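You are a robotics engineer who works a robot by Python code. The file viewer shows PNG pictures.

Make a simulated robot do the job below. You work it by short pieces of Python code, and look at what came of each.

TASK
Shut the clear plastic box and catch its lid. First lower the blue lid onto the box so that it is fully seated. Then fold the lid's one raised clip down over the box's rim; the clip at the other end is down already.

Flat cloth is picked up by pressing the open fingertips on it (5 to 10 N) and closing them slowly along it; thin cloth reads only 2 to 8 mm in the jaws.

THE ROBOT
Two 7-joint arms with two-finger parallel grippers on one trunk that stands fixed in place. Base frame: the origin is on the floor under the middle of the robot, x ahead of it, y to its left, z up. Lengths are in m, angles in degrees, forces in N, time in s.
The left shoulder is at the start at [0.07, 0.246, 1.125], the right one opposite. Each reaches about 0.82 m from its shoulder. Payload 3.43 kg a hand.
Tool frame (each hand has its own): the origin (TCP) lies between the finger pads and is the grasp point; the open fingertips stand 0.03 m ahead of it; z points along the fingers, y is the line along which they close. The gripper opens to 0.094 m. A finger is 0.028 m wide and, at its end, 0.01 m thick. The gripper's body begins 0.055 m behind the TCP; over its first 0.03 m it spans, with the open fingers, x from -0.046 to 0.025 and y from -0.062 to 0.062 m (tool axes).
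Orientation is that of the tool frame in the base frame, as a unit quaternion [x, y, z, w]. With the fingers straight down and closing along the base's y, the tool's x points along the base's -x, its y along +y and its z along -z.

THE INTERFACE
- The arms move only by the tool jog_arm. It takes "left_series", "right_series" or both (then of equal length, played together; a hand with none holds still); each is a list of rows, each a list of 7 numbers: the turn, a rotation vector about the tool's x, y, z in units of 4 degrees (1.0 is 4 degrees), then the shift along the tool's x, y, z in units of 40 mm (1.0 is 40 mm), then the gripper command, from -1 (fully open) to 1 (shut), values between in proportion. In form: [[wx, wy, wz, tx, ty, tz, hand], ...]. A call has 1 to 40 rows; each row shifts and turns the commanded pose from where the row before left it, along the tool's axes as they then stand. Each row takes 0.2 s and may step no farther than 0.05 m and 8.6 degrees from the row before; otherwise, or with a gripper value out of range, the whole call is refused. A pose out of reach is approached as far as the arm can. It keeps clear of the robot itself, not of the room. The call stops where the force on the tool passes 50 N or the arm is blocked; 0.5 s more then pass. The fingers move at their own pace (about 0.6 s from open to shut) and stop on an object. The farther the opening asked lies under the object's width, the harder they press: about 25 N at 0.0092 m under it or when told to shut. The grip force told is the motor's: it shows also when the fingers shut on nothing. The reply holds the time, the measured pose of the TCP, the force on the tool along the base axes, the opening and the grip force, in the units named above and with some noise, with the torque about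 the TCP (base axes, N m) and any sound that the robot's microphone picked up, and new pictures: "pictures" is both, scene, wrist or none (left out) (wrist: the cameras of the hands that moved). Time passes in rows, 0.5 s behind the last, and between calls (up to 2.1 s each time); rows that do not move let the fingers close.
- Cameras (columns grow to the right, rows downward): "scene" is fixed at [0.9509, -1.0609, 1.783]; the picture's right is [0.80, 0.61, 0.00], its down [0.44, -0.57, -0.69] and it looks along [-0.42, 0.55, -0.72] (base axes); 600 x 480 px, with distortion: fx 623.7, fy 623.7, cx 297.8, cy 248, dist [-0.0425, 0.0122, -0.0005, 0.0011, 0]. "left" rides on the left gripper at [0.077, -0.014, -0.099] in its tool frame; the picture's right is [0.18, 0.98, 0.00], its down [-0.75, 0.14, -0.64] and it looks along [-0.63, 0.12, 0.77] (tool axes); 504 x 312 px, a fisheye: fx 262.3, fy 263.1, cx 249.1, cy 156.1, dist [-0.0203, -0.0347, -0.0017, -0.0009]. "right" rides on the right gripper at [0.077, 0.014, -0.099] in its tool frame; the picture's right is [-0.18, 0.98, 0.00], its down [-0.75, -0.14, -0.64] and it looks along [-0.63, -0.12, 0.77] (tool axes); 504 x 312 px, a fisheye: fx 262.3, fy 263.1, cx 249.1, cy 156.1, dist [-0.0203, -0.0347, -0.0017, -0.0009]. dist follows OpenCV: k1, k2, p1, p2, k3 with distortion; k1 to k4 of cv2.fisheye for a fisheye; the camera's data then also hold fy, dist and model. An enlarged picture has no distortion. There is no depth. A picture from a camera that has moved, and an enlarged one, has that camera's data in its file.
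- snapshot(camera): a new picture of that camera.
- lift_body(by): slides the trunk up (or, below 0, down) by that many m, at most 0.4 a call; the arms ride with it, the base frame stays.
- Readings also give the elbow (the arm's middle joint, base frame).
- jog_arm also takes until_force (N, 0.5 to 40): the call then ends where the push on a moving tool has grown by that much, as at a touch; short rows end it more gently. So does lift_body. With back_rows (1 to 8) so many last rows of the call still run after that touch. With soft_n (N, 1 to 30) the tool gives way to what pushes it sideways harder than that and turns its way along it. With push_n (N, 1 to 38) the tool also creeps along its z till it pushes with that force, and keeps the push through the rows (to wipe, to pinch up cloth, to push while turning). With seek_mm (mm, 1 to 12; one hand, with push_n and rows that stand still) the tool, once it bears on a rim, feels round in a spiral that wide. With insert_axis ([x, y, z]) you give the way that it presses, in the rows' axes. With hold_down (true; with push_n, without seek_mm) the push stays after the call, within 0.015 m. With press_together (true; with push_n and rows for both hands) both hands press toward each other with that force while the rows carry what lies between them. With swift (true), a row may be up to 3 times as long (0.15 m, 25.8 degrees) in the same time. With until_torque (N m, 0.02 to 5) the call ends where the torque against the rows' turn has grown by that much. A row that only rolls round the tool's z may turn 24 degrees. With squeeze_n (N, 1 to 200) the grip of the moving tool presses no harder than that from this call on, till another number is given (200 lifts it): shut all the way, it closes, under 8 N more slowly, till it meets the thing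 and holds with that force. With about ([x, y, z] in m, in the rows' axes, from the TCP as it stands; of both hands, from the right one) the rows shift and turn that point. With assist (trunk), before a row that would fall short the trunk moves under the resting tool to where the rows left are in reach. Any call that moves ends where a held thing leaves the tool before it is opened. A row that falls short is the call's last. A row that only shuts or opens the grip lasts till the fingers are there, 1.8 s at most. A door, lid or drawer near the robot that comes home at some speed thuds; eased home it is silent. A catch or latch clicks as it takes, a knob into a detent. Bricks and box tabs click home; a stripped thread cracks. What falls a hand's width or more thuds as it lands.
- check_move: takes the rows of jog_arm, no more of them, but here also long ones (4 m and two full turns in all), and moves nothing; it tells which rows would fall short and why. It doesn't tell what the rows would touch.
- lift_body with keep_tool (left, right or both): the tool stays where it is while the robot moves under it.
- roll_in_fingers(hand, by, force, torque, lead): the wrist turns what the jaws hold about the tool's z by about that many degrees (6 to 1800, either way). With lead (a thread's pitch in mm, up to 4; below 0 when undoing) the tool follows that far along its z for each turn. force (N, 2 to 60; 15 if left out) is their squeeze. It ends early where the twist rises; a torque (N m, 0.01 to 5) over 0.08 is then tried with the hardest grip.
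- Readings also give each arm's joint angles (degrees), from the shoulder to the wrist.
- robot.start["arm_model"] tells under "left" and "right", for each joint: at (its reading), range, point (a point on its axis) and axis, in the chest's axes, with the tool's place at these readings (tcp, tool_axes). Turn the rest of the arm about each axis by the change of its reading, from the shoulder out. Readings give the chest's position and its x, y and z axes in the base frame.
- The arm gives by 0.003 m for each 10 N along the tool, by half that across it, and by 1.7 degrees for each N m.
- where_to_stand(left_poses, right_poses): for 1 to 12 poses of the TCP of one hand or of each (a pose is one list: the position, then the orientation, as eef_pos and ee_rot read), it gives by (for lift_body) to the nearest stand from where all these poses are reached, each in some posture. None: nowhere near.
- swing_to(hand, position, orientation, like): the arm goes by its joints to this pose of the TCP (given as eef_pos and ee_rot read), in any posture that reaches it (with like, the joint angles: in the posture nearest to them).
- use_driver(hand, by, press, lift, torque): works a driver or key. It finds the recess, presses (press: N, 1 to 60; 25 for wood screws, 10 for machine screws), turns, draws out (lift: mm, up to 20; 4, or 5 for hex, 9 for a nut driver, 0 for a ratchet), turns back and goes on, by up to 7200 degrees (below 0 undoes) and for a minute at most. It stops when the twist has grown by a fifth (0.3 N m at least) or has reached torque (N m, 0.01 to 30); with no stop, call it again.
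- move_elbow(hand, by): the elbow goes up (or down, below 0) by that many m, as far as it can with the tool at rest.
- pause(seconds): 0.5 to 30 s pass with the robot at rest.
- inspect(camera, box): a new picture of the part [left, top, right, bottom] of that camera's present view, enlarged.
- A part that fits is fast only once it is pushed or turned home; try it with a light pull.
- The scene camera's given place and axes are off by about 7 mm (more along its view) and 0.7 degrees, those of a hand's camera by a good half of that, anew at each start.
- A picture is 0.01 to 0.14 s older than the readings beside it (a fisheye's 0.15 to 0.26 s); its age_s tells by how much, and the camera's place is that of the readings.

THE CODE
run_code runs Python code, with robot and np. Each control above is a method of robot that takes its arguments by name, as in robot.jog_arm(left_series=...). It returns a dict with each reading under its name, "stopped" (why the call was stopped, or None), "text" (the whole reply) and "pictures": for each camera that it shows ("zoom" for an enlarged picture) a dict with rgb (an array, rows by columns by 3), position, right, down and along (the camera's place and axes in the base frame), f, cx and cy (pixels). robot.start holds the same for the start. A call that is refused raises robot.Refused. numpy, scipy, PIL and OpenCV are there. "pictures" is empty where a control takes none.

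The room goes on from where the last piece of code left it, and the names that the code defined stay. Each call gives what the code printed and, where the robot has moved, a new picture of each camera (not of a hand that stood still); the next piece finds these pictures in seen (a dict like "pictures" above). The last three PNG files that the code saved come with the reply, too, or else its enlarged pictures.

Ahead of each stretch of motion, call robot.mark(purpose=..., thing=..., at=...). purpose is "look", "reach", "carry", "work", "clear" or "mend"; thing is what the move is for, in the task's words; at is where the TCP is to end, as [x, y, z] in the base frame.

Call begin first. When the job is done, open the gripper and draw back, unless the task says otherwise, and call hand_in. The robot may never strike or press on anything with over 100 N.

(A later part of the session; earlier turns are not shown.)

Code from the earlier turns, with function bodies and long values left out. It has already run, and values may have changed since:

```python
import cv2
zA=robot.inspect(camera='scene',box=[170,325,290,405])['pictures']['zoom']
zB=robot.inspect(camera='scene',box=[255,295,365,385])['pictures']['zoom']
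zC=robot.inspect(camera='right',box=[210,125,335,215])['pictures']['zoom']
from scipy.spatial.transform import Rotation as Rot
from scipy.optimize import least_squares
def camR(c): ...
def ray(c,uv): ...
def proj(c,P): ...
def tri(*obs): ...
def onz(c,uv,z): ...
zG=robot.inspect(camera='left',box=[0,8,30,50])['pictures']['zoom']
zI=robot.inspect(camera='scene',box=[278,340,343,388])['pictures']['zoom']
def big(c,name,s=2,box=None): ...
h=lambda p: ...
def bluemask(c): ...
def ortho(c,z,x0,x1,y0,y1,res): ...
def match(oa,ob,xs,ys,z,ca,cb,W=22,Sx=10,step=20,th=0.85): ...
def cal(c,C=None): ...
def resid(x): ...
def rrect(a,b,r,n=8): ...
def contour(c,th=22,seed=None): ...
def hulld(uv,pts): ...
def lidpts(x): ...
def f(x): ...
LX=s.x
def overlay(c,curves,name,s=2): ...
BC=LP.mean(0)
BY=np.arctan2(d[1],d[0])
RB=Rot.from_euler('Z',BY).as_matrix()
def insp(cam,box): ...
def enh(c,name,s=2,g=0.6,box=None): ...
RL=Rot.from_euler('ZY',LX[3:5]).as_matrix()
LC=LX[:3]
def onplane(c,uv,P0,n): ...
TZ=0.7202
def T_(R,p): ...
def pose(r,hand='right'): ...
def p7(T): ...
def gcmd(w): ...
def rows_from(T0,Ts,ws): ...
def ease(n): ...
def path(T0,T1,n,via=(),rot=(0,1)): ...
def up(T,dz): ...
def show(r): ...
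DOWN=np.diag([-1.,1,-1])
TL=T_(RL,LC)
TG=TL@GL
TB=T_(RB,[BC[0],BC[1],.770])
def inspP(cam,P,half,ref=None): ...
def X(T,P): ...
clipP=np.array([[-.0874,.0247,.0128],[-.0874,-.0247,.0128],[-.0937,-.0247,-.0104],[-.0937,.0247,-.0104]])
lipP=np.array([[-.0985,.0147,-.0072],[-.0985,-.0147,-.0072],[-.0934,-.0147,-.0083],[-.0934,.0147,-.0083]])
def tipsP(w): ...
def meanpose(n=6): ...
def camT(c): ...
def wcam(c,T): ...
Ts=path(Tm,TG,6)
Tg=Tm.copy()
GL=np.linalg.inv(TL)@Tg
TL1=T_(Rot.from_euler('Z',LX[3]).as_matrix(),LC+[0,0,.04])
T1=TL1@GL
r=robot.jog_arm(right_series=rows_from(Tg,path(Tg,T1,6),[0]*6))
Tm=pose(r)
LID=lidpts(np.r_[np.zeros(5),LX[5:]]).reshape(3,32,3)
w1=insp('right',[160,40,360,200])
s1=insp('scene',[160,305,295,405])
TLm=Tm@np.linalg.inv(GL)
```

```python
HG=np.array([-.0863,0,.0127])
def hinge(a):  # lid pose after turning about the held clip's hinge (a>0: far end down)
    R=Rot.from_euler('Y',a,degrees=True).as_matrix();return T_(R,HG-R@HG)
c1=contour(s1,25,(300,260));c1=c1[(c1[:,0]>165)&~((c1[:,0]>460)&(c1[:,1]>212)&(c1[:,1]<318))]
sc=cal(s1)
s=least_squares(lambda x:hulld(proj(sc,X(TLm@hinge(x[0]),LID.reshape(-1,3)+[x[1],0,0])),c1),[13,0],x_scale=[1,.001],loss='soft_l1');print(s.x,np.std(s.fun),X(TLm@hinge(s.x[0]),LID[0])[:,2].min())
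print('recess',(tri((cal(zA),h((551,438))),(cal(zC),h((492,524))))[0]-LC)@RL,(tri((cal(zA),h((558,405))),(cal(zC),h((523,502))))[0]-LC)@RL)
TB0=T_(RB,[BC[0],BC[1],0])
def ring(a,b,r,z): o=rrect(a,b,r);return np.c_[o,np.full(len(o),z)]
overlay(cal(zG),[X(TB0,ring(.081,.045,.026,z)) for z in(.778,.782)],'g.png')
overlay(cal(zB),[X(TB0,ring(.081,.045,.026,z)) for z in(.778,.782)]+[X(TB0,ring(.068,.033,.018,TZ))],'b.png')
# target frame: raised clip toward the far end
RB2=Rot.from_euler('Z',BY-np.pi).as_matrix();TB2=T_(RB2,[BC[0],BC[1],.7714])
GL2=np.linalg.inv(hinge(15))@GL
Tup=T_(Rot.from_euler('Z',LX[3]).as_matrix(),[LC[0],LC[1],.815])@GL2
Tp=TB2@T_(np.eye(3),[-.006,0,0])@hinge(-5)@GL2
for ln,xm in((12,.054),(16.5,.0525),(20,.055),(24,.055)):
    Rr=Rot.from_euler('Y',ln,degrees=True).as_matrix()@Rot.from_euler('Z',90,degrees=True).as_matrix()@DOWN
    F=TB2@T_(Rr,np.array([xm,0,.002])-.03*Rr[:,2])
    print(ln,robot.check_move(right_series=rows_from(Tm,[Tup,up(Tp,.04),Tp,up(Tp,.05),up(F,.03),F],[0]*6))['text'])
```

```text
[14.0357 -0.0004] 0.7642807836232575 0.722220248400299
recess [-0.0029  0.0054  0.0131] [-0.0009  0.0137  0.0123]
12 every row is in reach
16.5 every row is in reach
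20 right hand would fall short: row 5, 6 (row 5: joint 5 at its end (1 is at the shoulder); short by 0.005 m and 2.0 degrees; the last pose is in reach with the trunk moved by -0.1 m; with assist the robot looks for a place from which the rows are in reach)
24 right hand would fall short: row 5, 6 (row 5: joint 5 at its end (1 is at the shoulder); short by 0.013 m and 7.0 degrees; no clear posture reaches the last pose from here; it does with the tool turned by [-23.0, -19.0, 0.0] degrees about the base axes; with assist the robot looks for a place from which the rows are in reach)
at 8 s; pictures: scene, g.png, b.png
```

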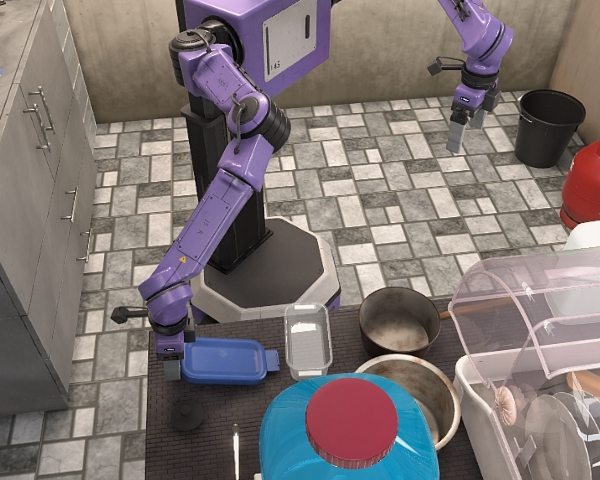

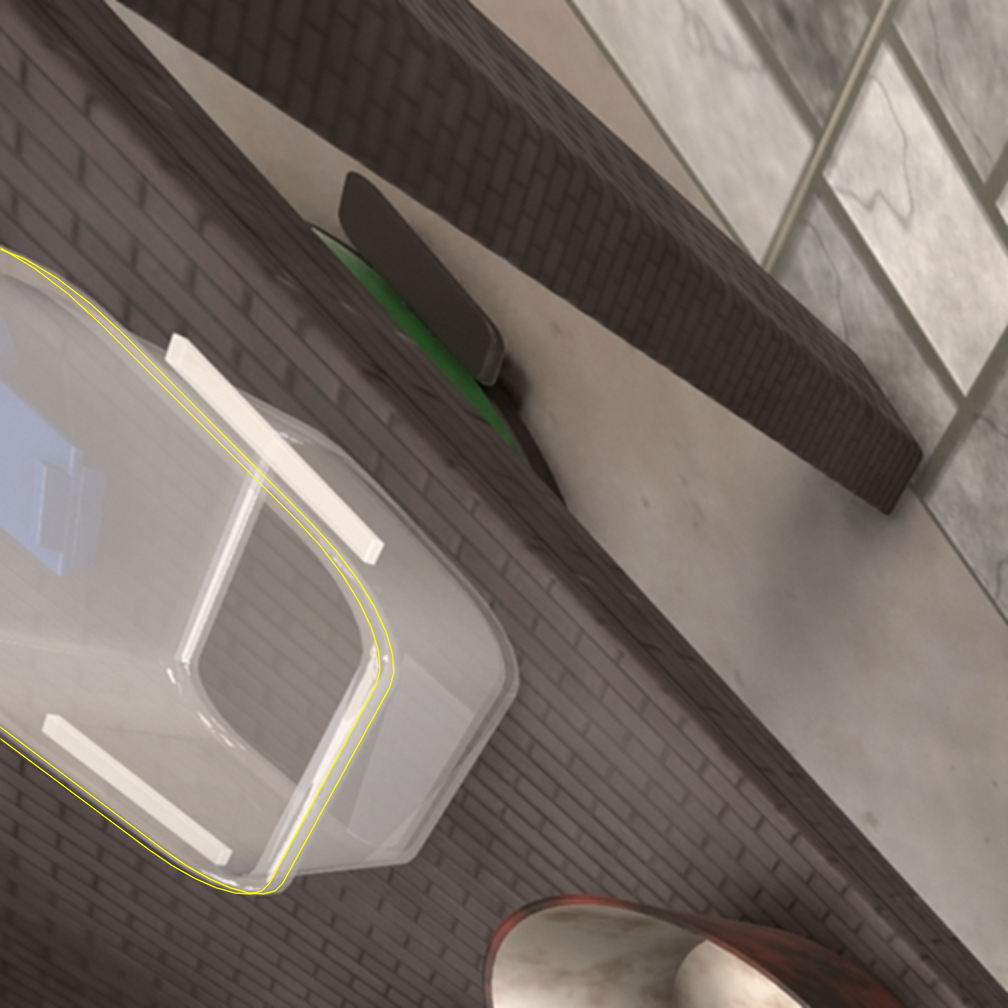

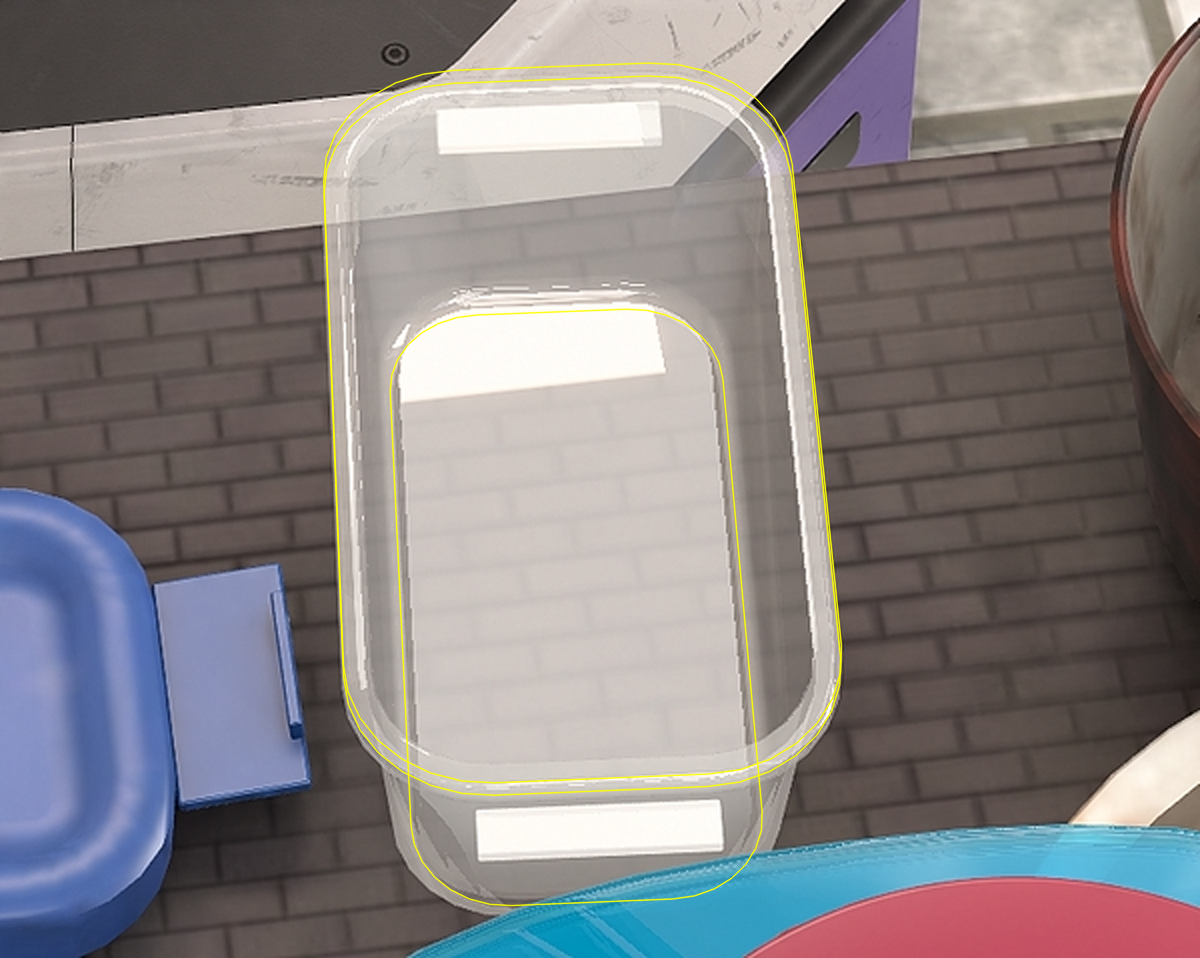

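```python
Tc=T1.copy();Tc[:3,3]=(T1[:3,3]+Tm[:3,3])/2
Tup=T_(Rot.from_euler('Z',LX[3]-np.radians(8)).as_matrix(),[LC[0]+.012,LC[1]+.004,.815])@GL2
Ts=path(Tc,Tup,8,via=[Tc[:3,3]+[0,0,.04]])
for T in Ts:
    L=np.linalg.inv(TB0)@T@np.linalg.inv(GL2);print(X(L,[[.110,.0245,.010],[.110,-.0245,.010],[.085,.02,0]])[:,1:].ravel())
r=robot.jog_arm(right_series=rows_from(Tc,Ts,[0]*8));show(r);print(p7(Tup))
Tm=pose(r)
w1=insp('right',[160,40,360,200]);s1=insp('scene',[160,280,310,395])
TLm=Tm@np.linalg.inv(GL2)
overlay(wcam(w1,Tm),[X(Tm@np.linalg.inv(GL),clipP),X(Tm@np.linalg.inv(GL),lipP)],'w1.png');overlay(cal(s1),X(TLm,LID[:2]),'s1.png')
l1=insp('left',[0,0,30,30]);overlay(cal(l1),X(TLm,LID[:2]),'l1.png')
```

```text
[0.0625 0.7292 0.0585 0.7293 0.0887 0.7257]
[0.0601 0.7409 0.0568 0.741  0.0863 0.7366]
[0.0569 0.7574 0.0547 0.7576 0.0831 0.752 ]
[0.0533 0.7764 0.0524 0.7766 0.0793 0.7698]
[0.0496 0.7953 0.05   0.7955 0.0754 0.7874]
[0.0458 0.8113 0.0472 0.8114 0.0713 0.8023]
[0.0423 0.8216 0.0445 0.8216 0.0676 0.8119]
[0.0408 0.825  0.0433 0.825  0.066  0.815 ]
{'stopped': None, 'time': 10.0, 'right_eef_pos': [0.3543, -0.6512, 0.833], 'right_ee_rot': [-0.316, 0.945, 0.028, 0.084], 'right_force': [0.8, 0.8, 0.3], 'right_wrist_torque': [0.0, 0.04, -0.02], 'right_grip_width': 0.0491, 'right_grasp_force': 24.7, 'right_joint angles': [107.7, 22.6, -60.2, 82.8, -127.5, 76.2, 23.7]}
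   right joints allow a turn about the tool's z of: [160.0, -220.0]
   chest position: [-0.0006, -0.0003, 1.1249]
[0.354436032885895, -0.6517880495397322, 0.832466831024532, -0.31781829032099257, 0.9439980480261791, 0.028320856014694983, 0.08400683766694202]
at 10 s; pictures: scene, right, w1.png, s1.png, l1.png
```

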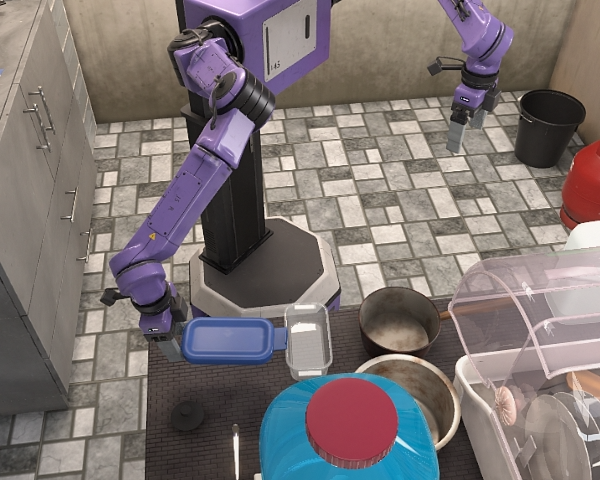

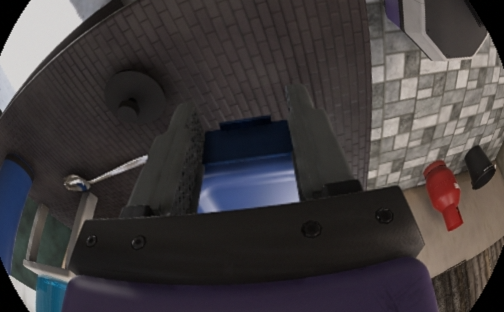

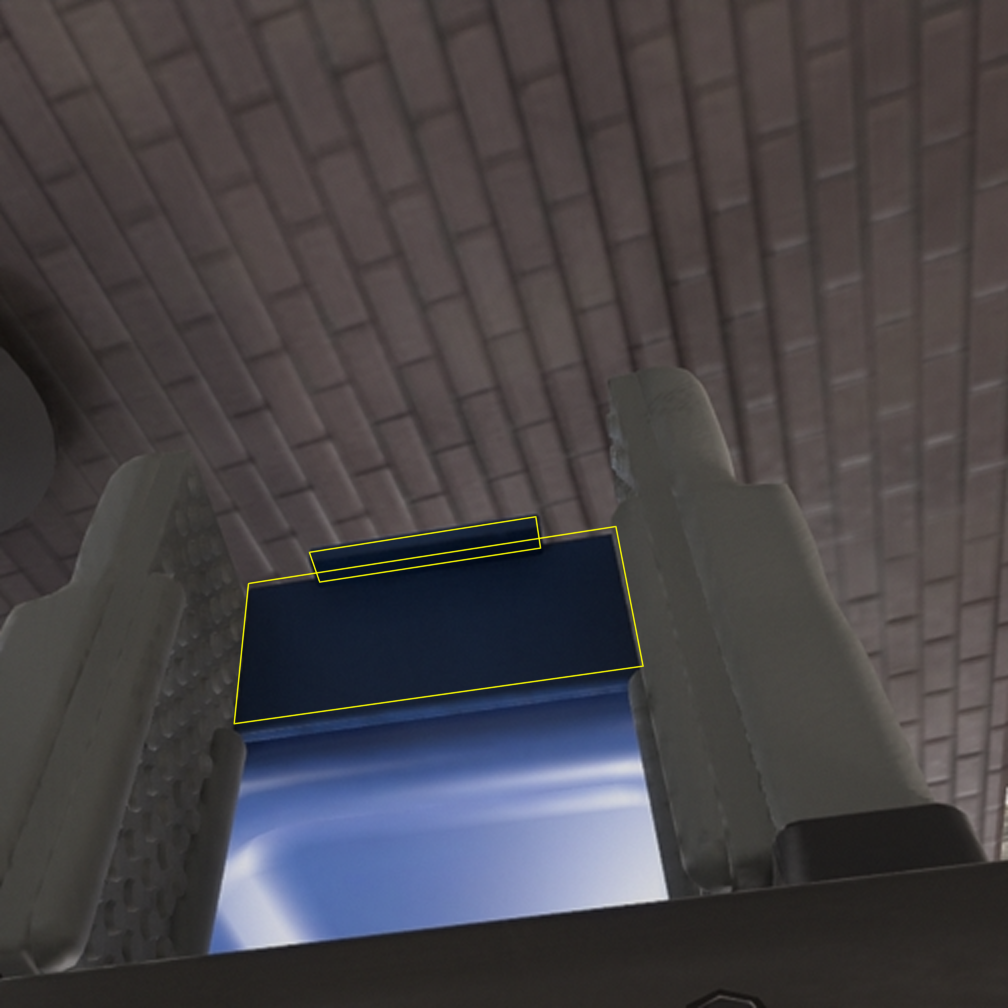

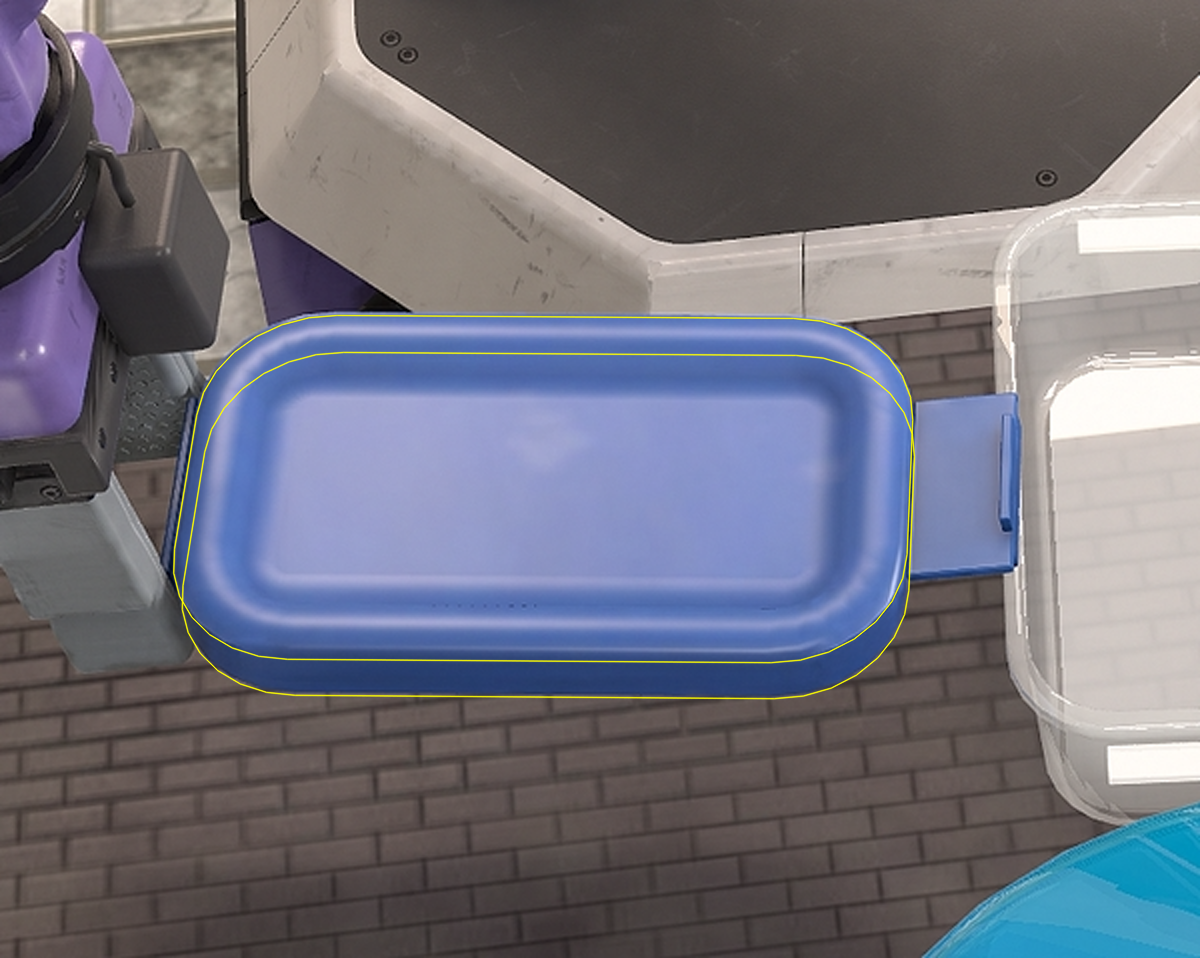

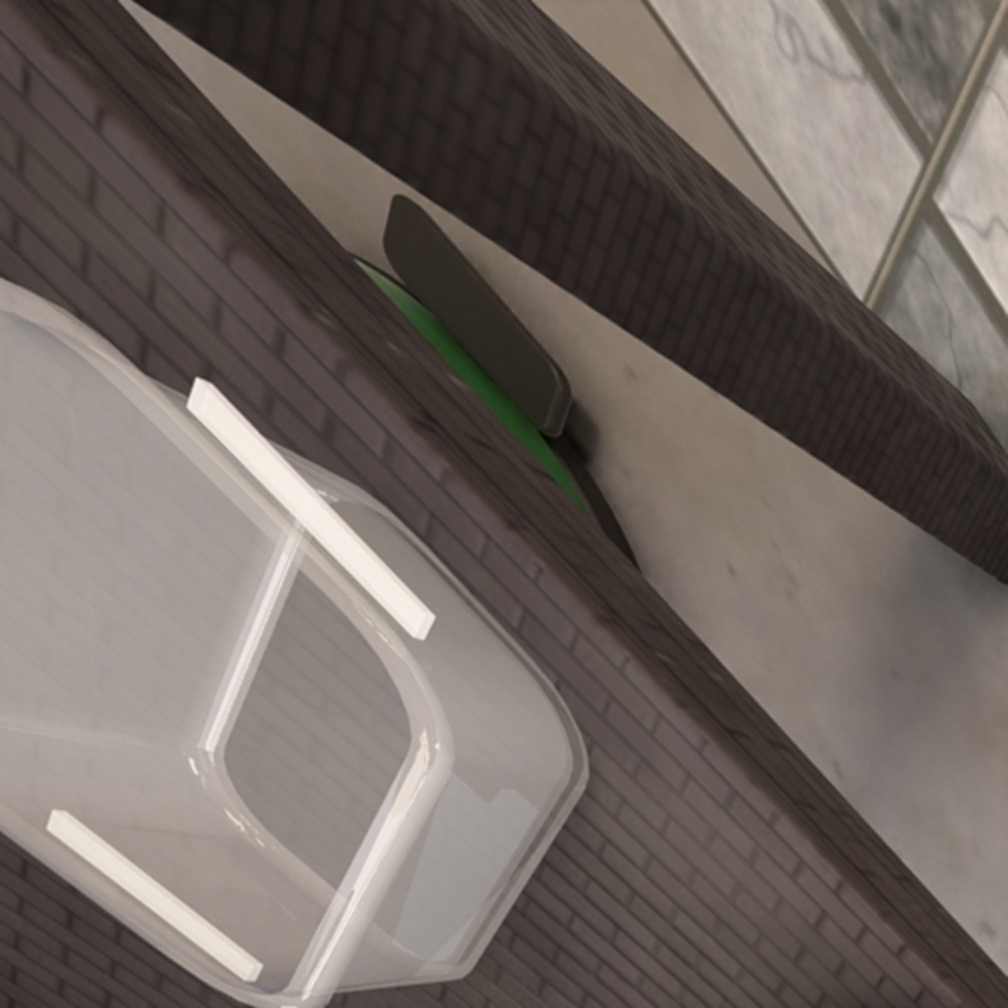

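```python
jr=insp('right',[0,180,130,312]);jrc=wcam(jr,Tm);enh(jr,'jar.png',g=.8)
def sh(x=0,y=0,z=0): return T_(np.eye(3),[x,y,z])
Th=TB2@sh(-.010,0,.032)@hinge(-5)@GL2
Ts=path(Tup,Th,17,via=[Th[:3,3]+[-.04,-.03,.035]],rot=(0,1))
rows=rows_from(Tup,Ts,[0]*17);print(np.abs(np.array(rows)).max(0))
print(np.array([[X(T,[[.014,0,.03]])[0,2],X(T@np.linalg.inv(GL2),LID[0])[:,2].min()] for T in Ts]).T)
ck=robot.check_move(right_series=rows)['text'];print(ck)
if 'every row' in ck:
    r=robot.jog_arm(right_series=rows);show(r);print(p7(Th))
    Tm=pose(r);TLm=Tm@np.linalg.inv(GL2)
    w1=insp('right',[130,30,390,210]);s1=insp('scene',[255,270,365,390]);l1=insp('left',[0,0,40,40])
    ledges=[X(TB0,np.array([[s*.0847,.022,.7653],[s*.0847,-.022,.7653],[s*.076,-.022,.7653],[s*.076,.022,.7653]])) for s in(1,-1)]
    overlay(wcam(w1,Tm),[X(Tm@np.linalg.inv(GL),clipP),*ledges],'w1.png');overlay(cal(s1),[*X(TLm,LID[:2]),*ledges],'s1.png');overlay(cal(l1),[*X(TLm,LID[:2]),*ledges],'l1.png')
```

```text
[0.4214 0.0878 1.8718 0.3265 0.6369 0.1039 1.    ]
[[0.8007 0.8014 0.8025 0.8038 0.8052 0.8065 0.8076 0.8084 0.8087 0.8083
  0.8071 0.8049 0.8017 0.7974 0.7927 0.7887 0.787 ]
 [0.8153 0.816  0.817  0.8183 0.8198 0.8212 0.8225 0.8234 0.8239 0.8238
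  0.8228 0.8208 0.8178 0.8137 0.8091 0.8052 0.8036]]
every row is in reach
{'stopped': None, 'time': 14.6, 'right_eef_pos': [0.4557, -0.3787, 0.819], 'right_ee_rot': [0.417, 0.899, -0.056, 0.119], 'right_force': [-0.3, 0.2, -0.8], 'right_wrist_torque': [0.02, 0.05, -0.02], 'right_grip_width': 0.0491, 'right_grasp_force': 24.8, 'right_joint angles': [125.6, -19.3, -27.7, 115.5, -108.2, 25.5, 148.8]}
   right joints allow a turn about the tool's z of: [0.0, -360.0]
   chest position: [-0.0005, -0.0002, 1.1251]
[0.45474590277516785, -0.37926857204984804, 0.8196599733829373, 0.4176599288730567, 0.8989617424785654, -0.055801910534945834, 0.11964161547849668]
at 15 s; pictures: scene, right, w1.png, s1.png, l1.png
```

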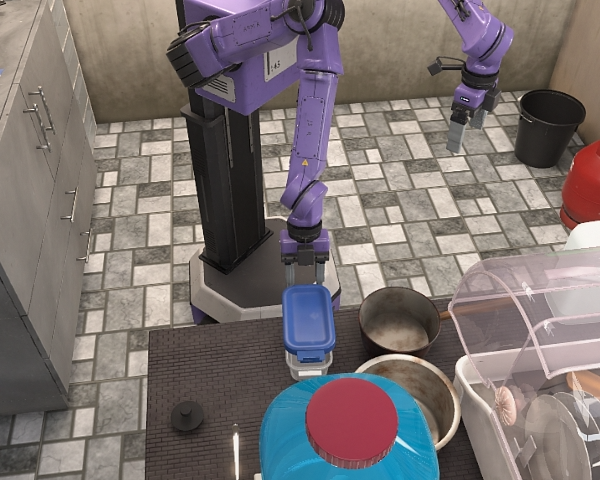

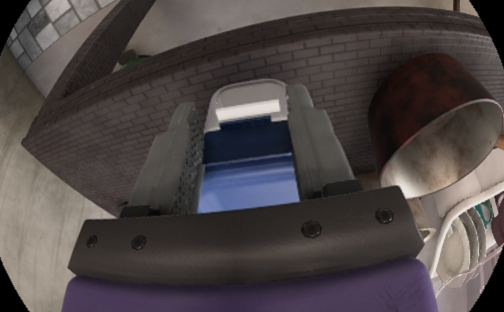

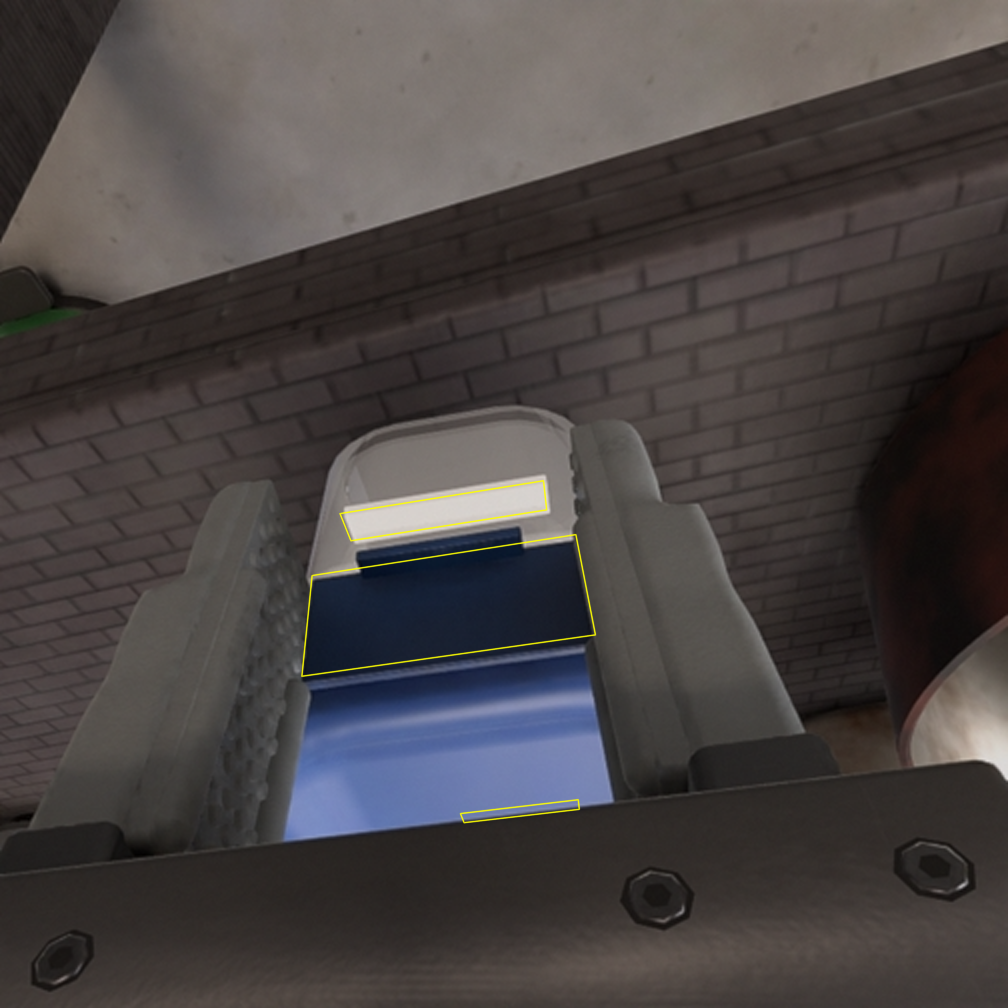

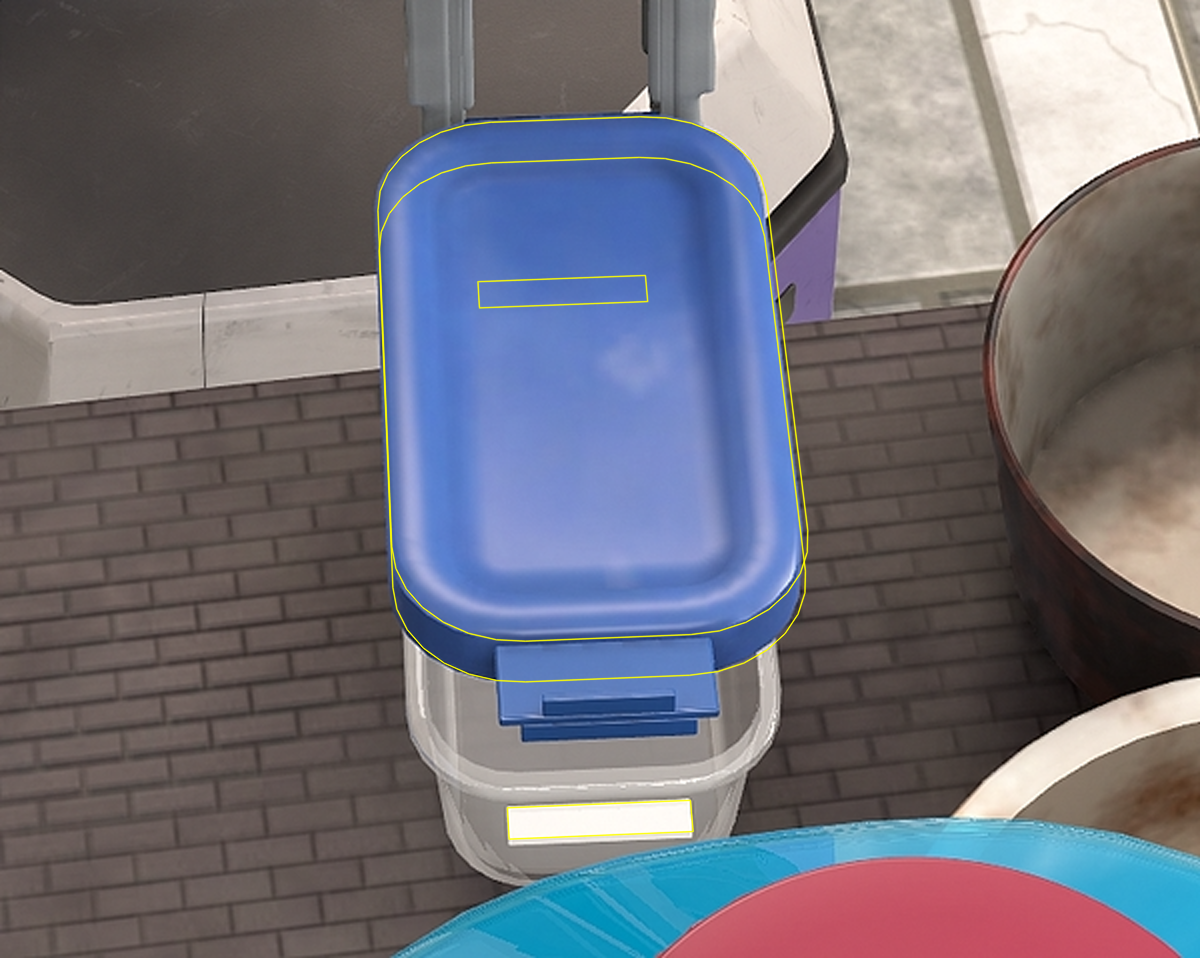

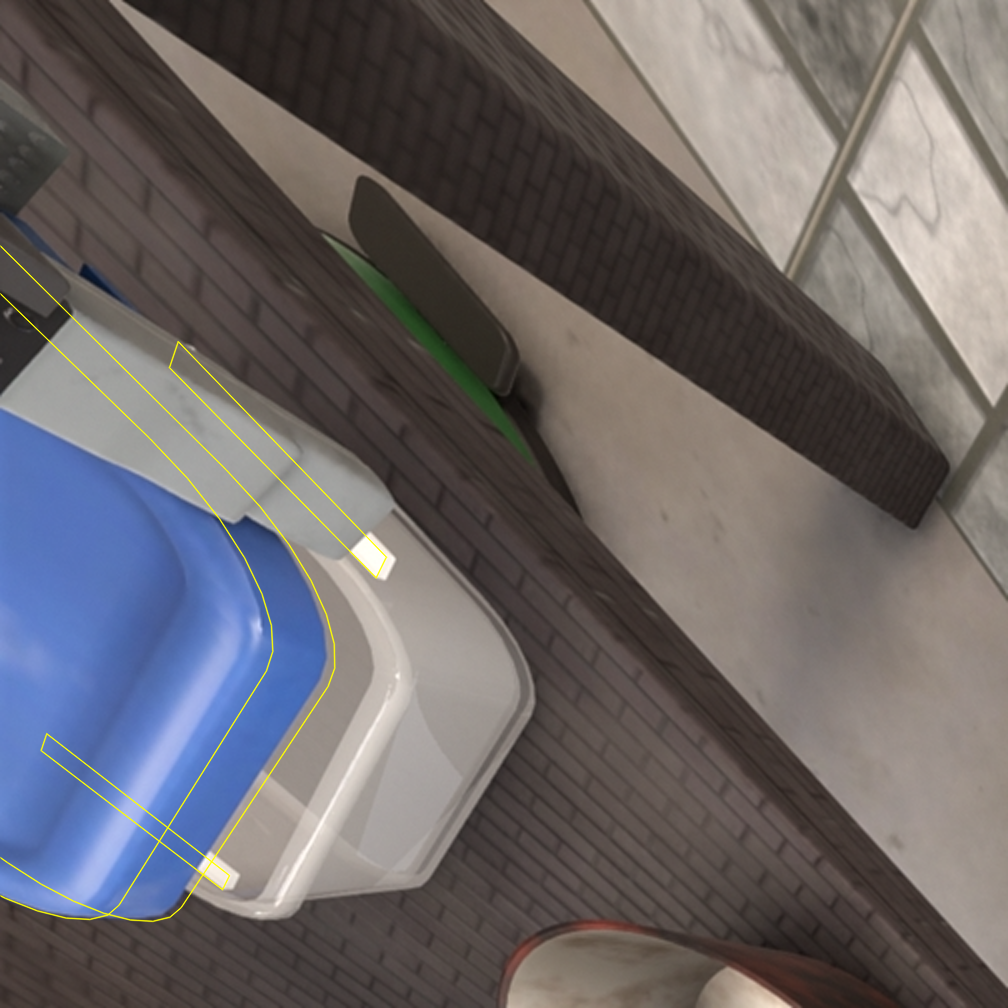

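```python
def dT(x): return T_(Rot.from_rotvec(x[3:6]).as_matrix(),x[:3])
def fitlid(T,views,tol=6,prior=(.002,1.0)):
    P=LID.reshape(-1,3);data=[]
    for c,th in views:
        s_=cv2.resize(bluemask(c).astype(np.float32),None,fx=4,fy=4,interpolation=cv2.INTER_LINEAR)
        cs,_=cv2.findContours((s_>th).astype(np.uint8),cv2.RETR_EXTERNAL,cv2.CHAIN_APPROX_NONE)
        k=(np.vstack([q[::12,0] for q in cs if len(q)>400])+.5)/4-.5;H,W=c['rgb'].shape[:2]
        k=k[(k[:,0]>2)&(k[:,1]>2)&(k[:,0]<W-3)&(k[:,1]<H-3)]
        k=k[np.abs(hulld(proj(c,X(T,P)),k))<tol];data.append((c,k))
    def f(x): return np.r_[np.concatenate([hulld(proj(c,X(T@dT(x),P)),k) for c,k in data]),x[:3]/prior[0]*2,x[3:]/np.radians(prior[1])*2]
    s=least_squares(f,np.zeros(6),x_scale=.001,loss='soft_l1',f_scale=.5)
    return T@dT(s.x),np.median(np.abs(s.fun)),[len(k) for c,k in data]
def rel(T,B=None):
    D=np.linalg.inv(TB2 if B is None else B)@T;return 'ctr',D[:3,3],'hinge',X(D,HG)-HG,'ypr',Rot.from_matrix(D[:3,:3]).as_euler('ZYX',degrees=True).round(2)
Tf,e,n=fitlid(TLm,[(cal(s1),30),(cal(l1),45)],prior=(.002,.4));print(e,n);print(rel(Tf));print(rel(TLm));print(rel(Th@np.linalg.inv(GL2)))
w2=insp('right',[200,85,300,140]);enh(w2,'w2.png',g=1.3)
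l2=insp('left',[0,0,25,25]);enh(l2,'l2.png',s=4,g=1.5,box=[120,200,330,400])
for c,uv,s_ in((zI,(381,702),1),(zI,(805,683),1)):
    print(onplane(cal(c),h(uv),X(TB0,[-.0847,0,0]),RB[:,0]))
```

```text
0.22698886510767124 [247, 92]
('ctr', array([-0.0092,  0.0003,  0.0396]), 'hinge', array([-0.0099,  0.0004,  0.0327]), 'ypr', array([-0.09, -4.58,  0.22]))
('ctr', array([-0.0091,  0.0012,  0.0388]), 'hinge', array([-0.0098,  0.0011,  0.0313]), 'ypr', array([ 0.07, -4.95, -0.06]))
('ctr', array([-0.0092,  0.    ,  0.0396]), 'hinge', array([-0.01 ,  0.   ,  0.032]), 'ypr', array([-0., -5., -0.]))
[ 0.563  -0.543   0.7621]
[ 0.5966 -0.5148  0.7624]
at 15 s; pictures: w2.png, l2.png
```

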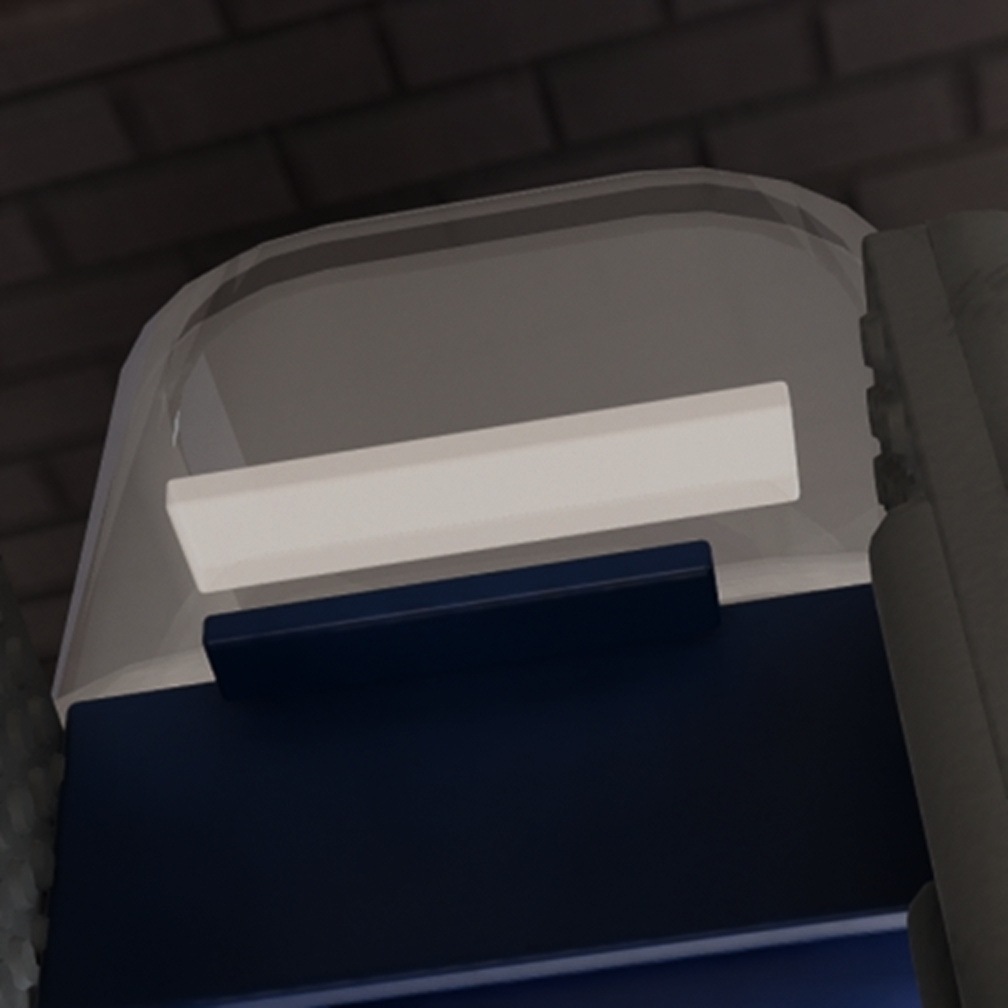

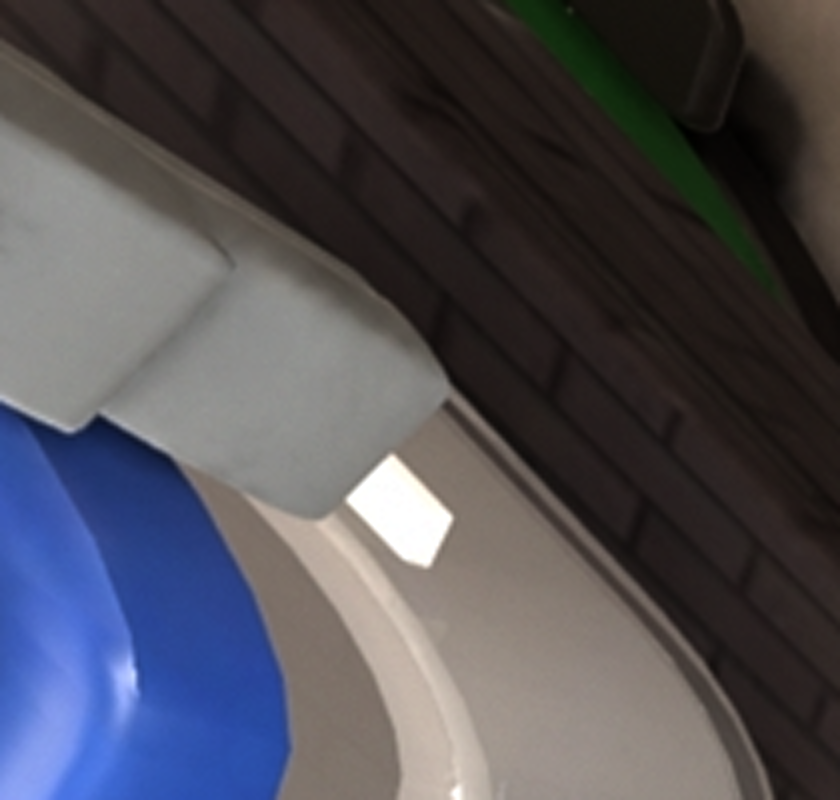

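```python
T2=TB2@sh(-.008,-.0003,-.0015)@hinge(-5.3)@GL2
rows=rows_from(Th,path(Th,T2,10),[0]*10)
ck=robot.check_move(right_series=rows+rows_from(T2,[TB2@hinge(-4)@GL2,TB2@GL2],[0,0]))['text'];print(ck)
def look(Tcmd,r):
    global w1,s1,l1,Tm,Tf
    Tm=pose(r);TLm=Tcmd@np.linalg.inv(GL2)
    w1=insp('right',[160,50,340,200]);s1=insp('scene',[255,280,365,390]);l1=insp('left',[0,0,40,40])
    Tf,e,n=fitlid(TLm,[(cal(s1),30),(cal(l1),45)],prior=(.002,1));print(e,n);print('fit',rel(Tf));print('meas',rel(Tm@np.linalg.inv(GL2)))
    overlay(wcam(w1,Tm),[*ledges],'w1.png');overlay(cal(s1),[*X(Tf,LID[:2]),*ledges],'s1.png');overlay(cal(l1),[*X(Tf,LID[:2]),*ledges],'l1.png')
if 'every row' in ck:
    r=robot.jog_arm(right_series=rows,until_force=4);show(r);print(p7(T2));look(T2,r)
```

```text
every row is in reach
{'stopped': None, 'time': 17.0, 'right_eef_pos': [0.457, -0.3813, 0.7882], 'right_ee_rot': [0.417, 0.899, -0.056, 0.124], 'right_force': [-0.4, 0.6, 0.9], 'right_wrist_torque': [0.04, -0.03, 0.01], 'right_grip_width': 0.0491, 'right_grasp_force': 24.7, 'right_joint angles': [123.5, -10.7, -22.3, 112.7, -105.2, 15.0, 147.3]}
   right joints allow a turn about the tool's z of: [30.0, -360.0]
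   chest position: [-0.0007, -0.0001, 1.1242]
[0.4557855017966054, -0.38098198455388677, 0.7860866076320515, 0.4175116736298536, 0.8986457850143073, -0.056907647672758736, 0.12198883184608035]
0.16617609276380563 [211, 12]
fit ('ctr', array([-0.0079, -0.0004,  0.0189]), 'hinge', array([-0.0085, -0.    , -0.0013]), 'ypr', array([ -0.24, -13.28,   0.18]))
meas ('ctr', array([-0.0062,  0.0006,  0.0089]), 'hinge', array([-0.007 ,  0.0005,  0.0007]), 'ypr', array([ 0.08, -5.46,  0.18]))
at 17 s; pictures: scene, right, w1.png, s1.png, l1.png
```

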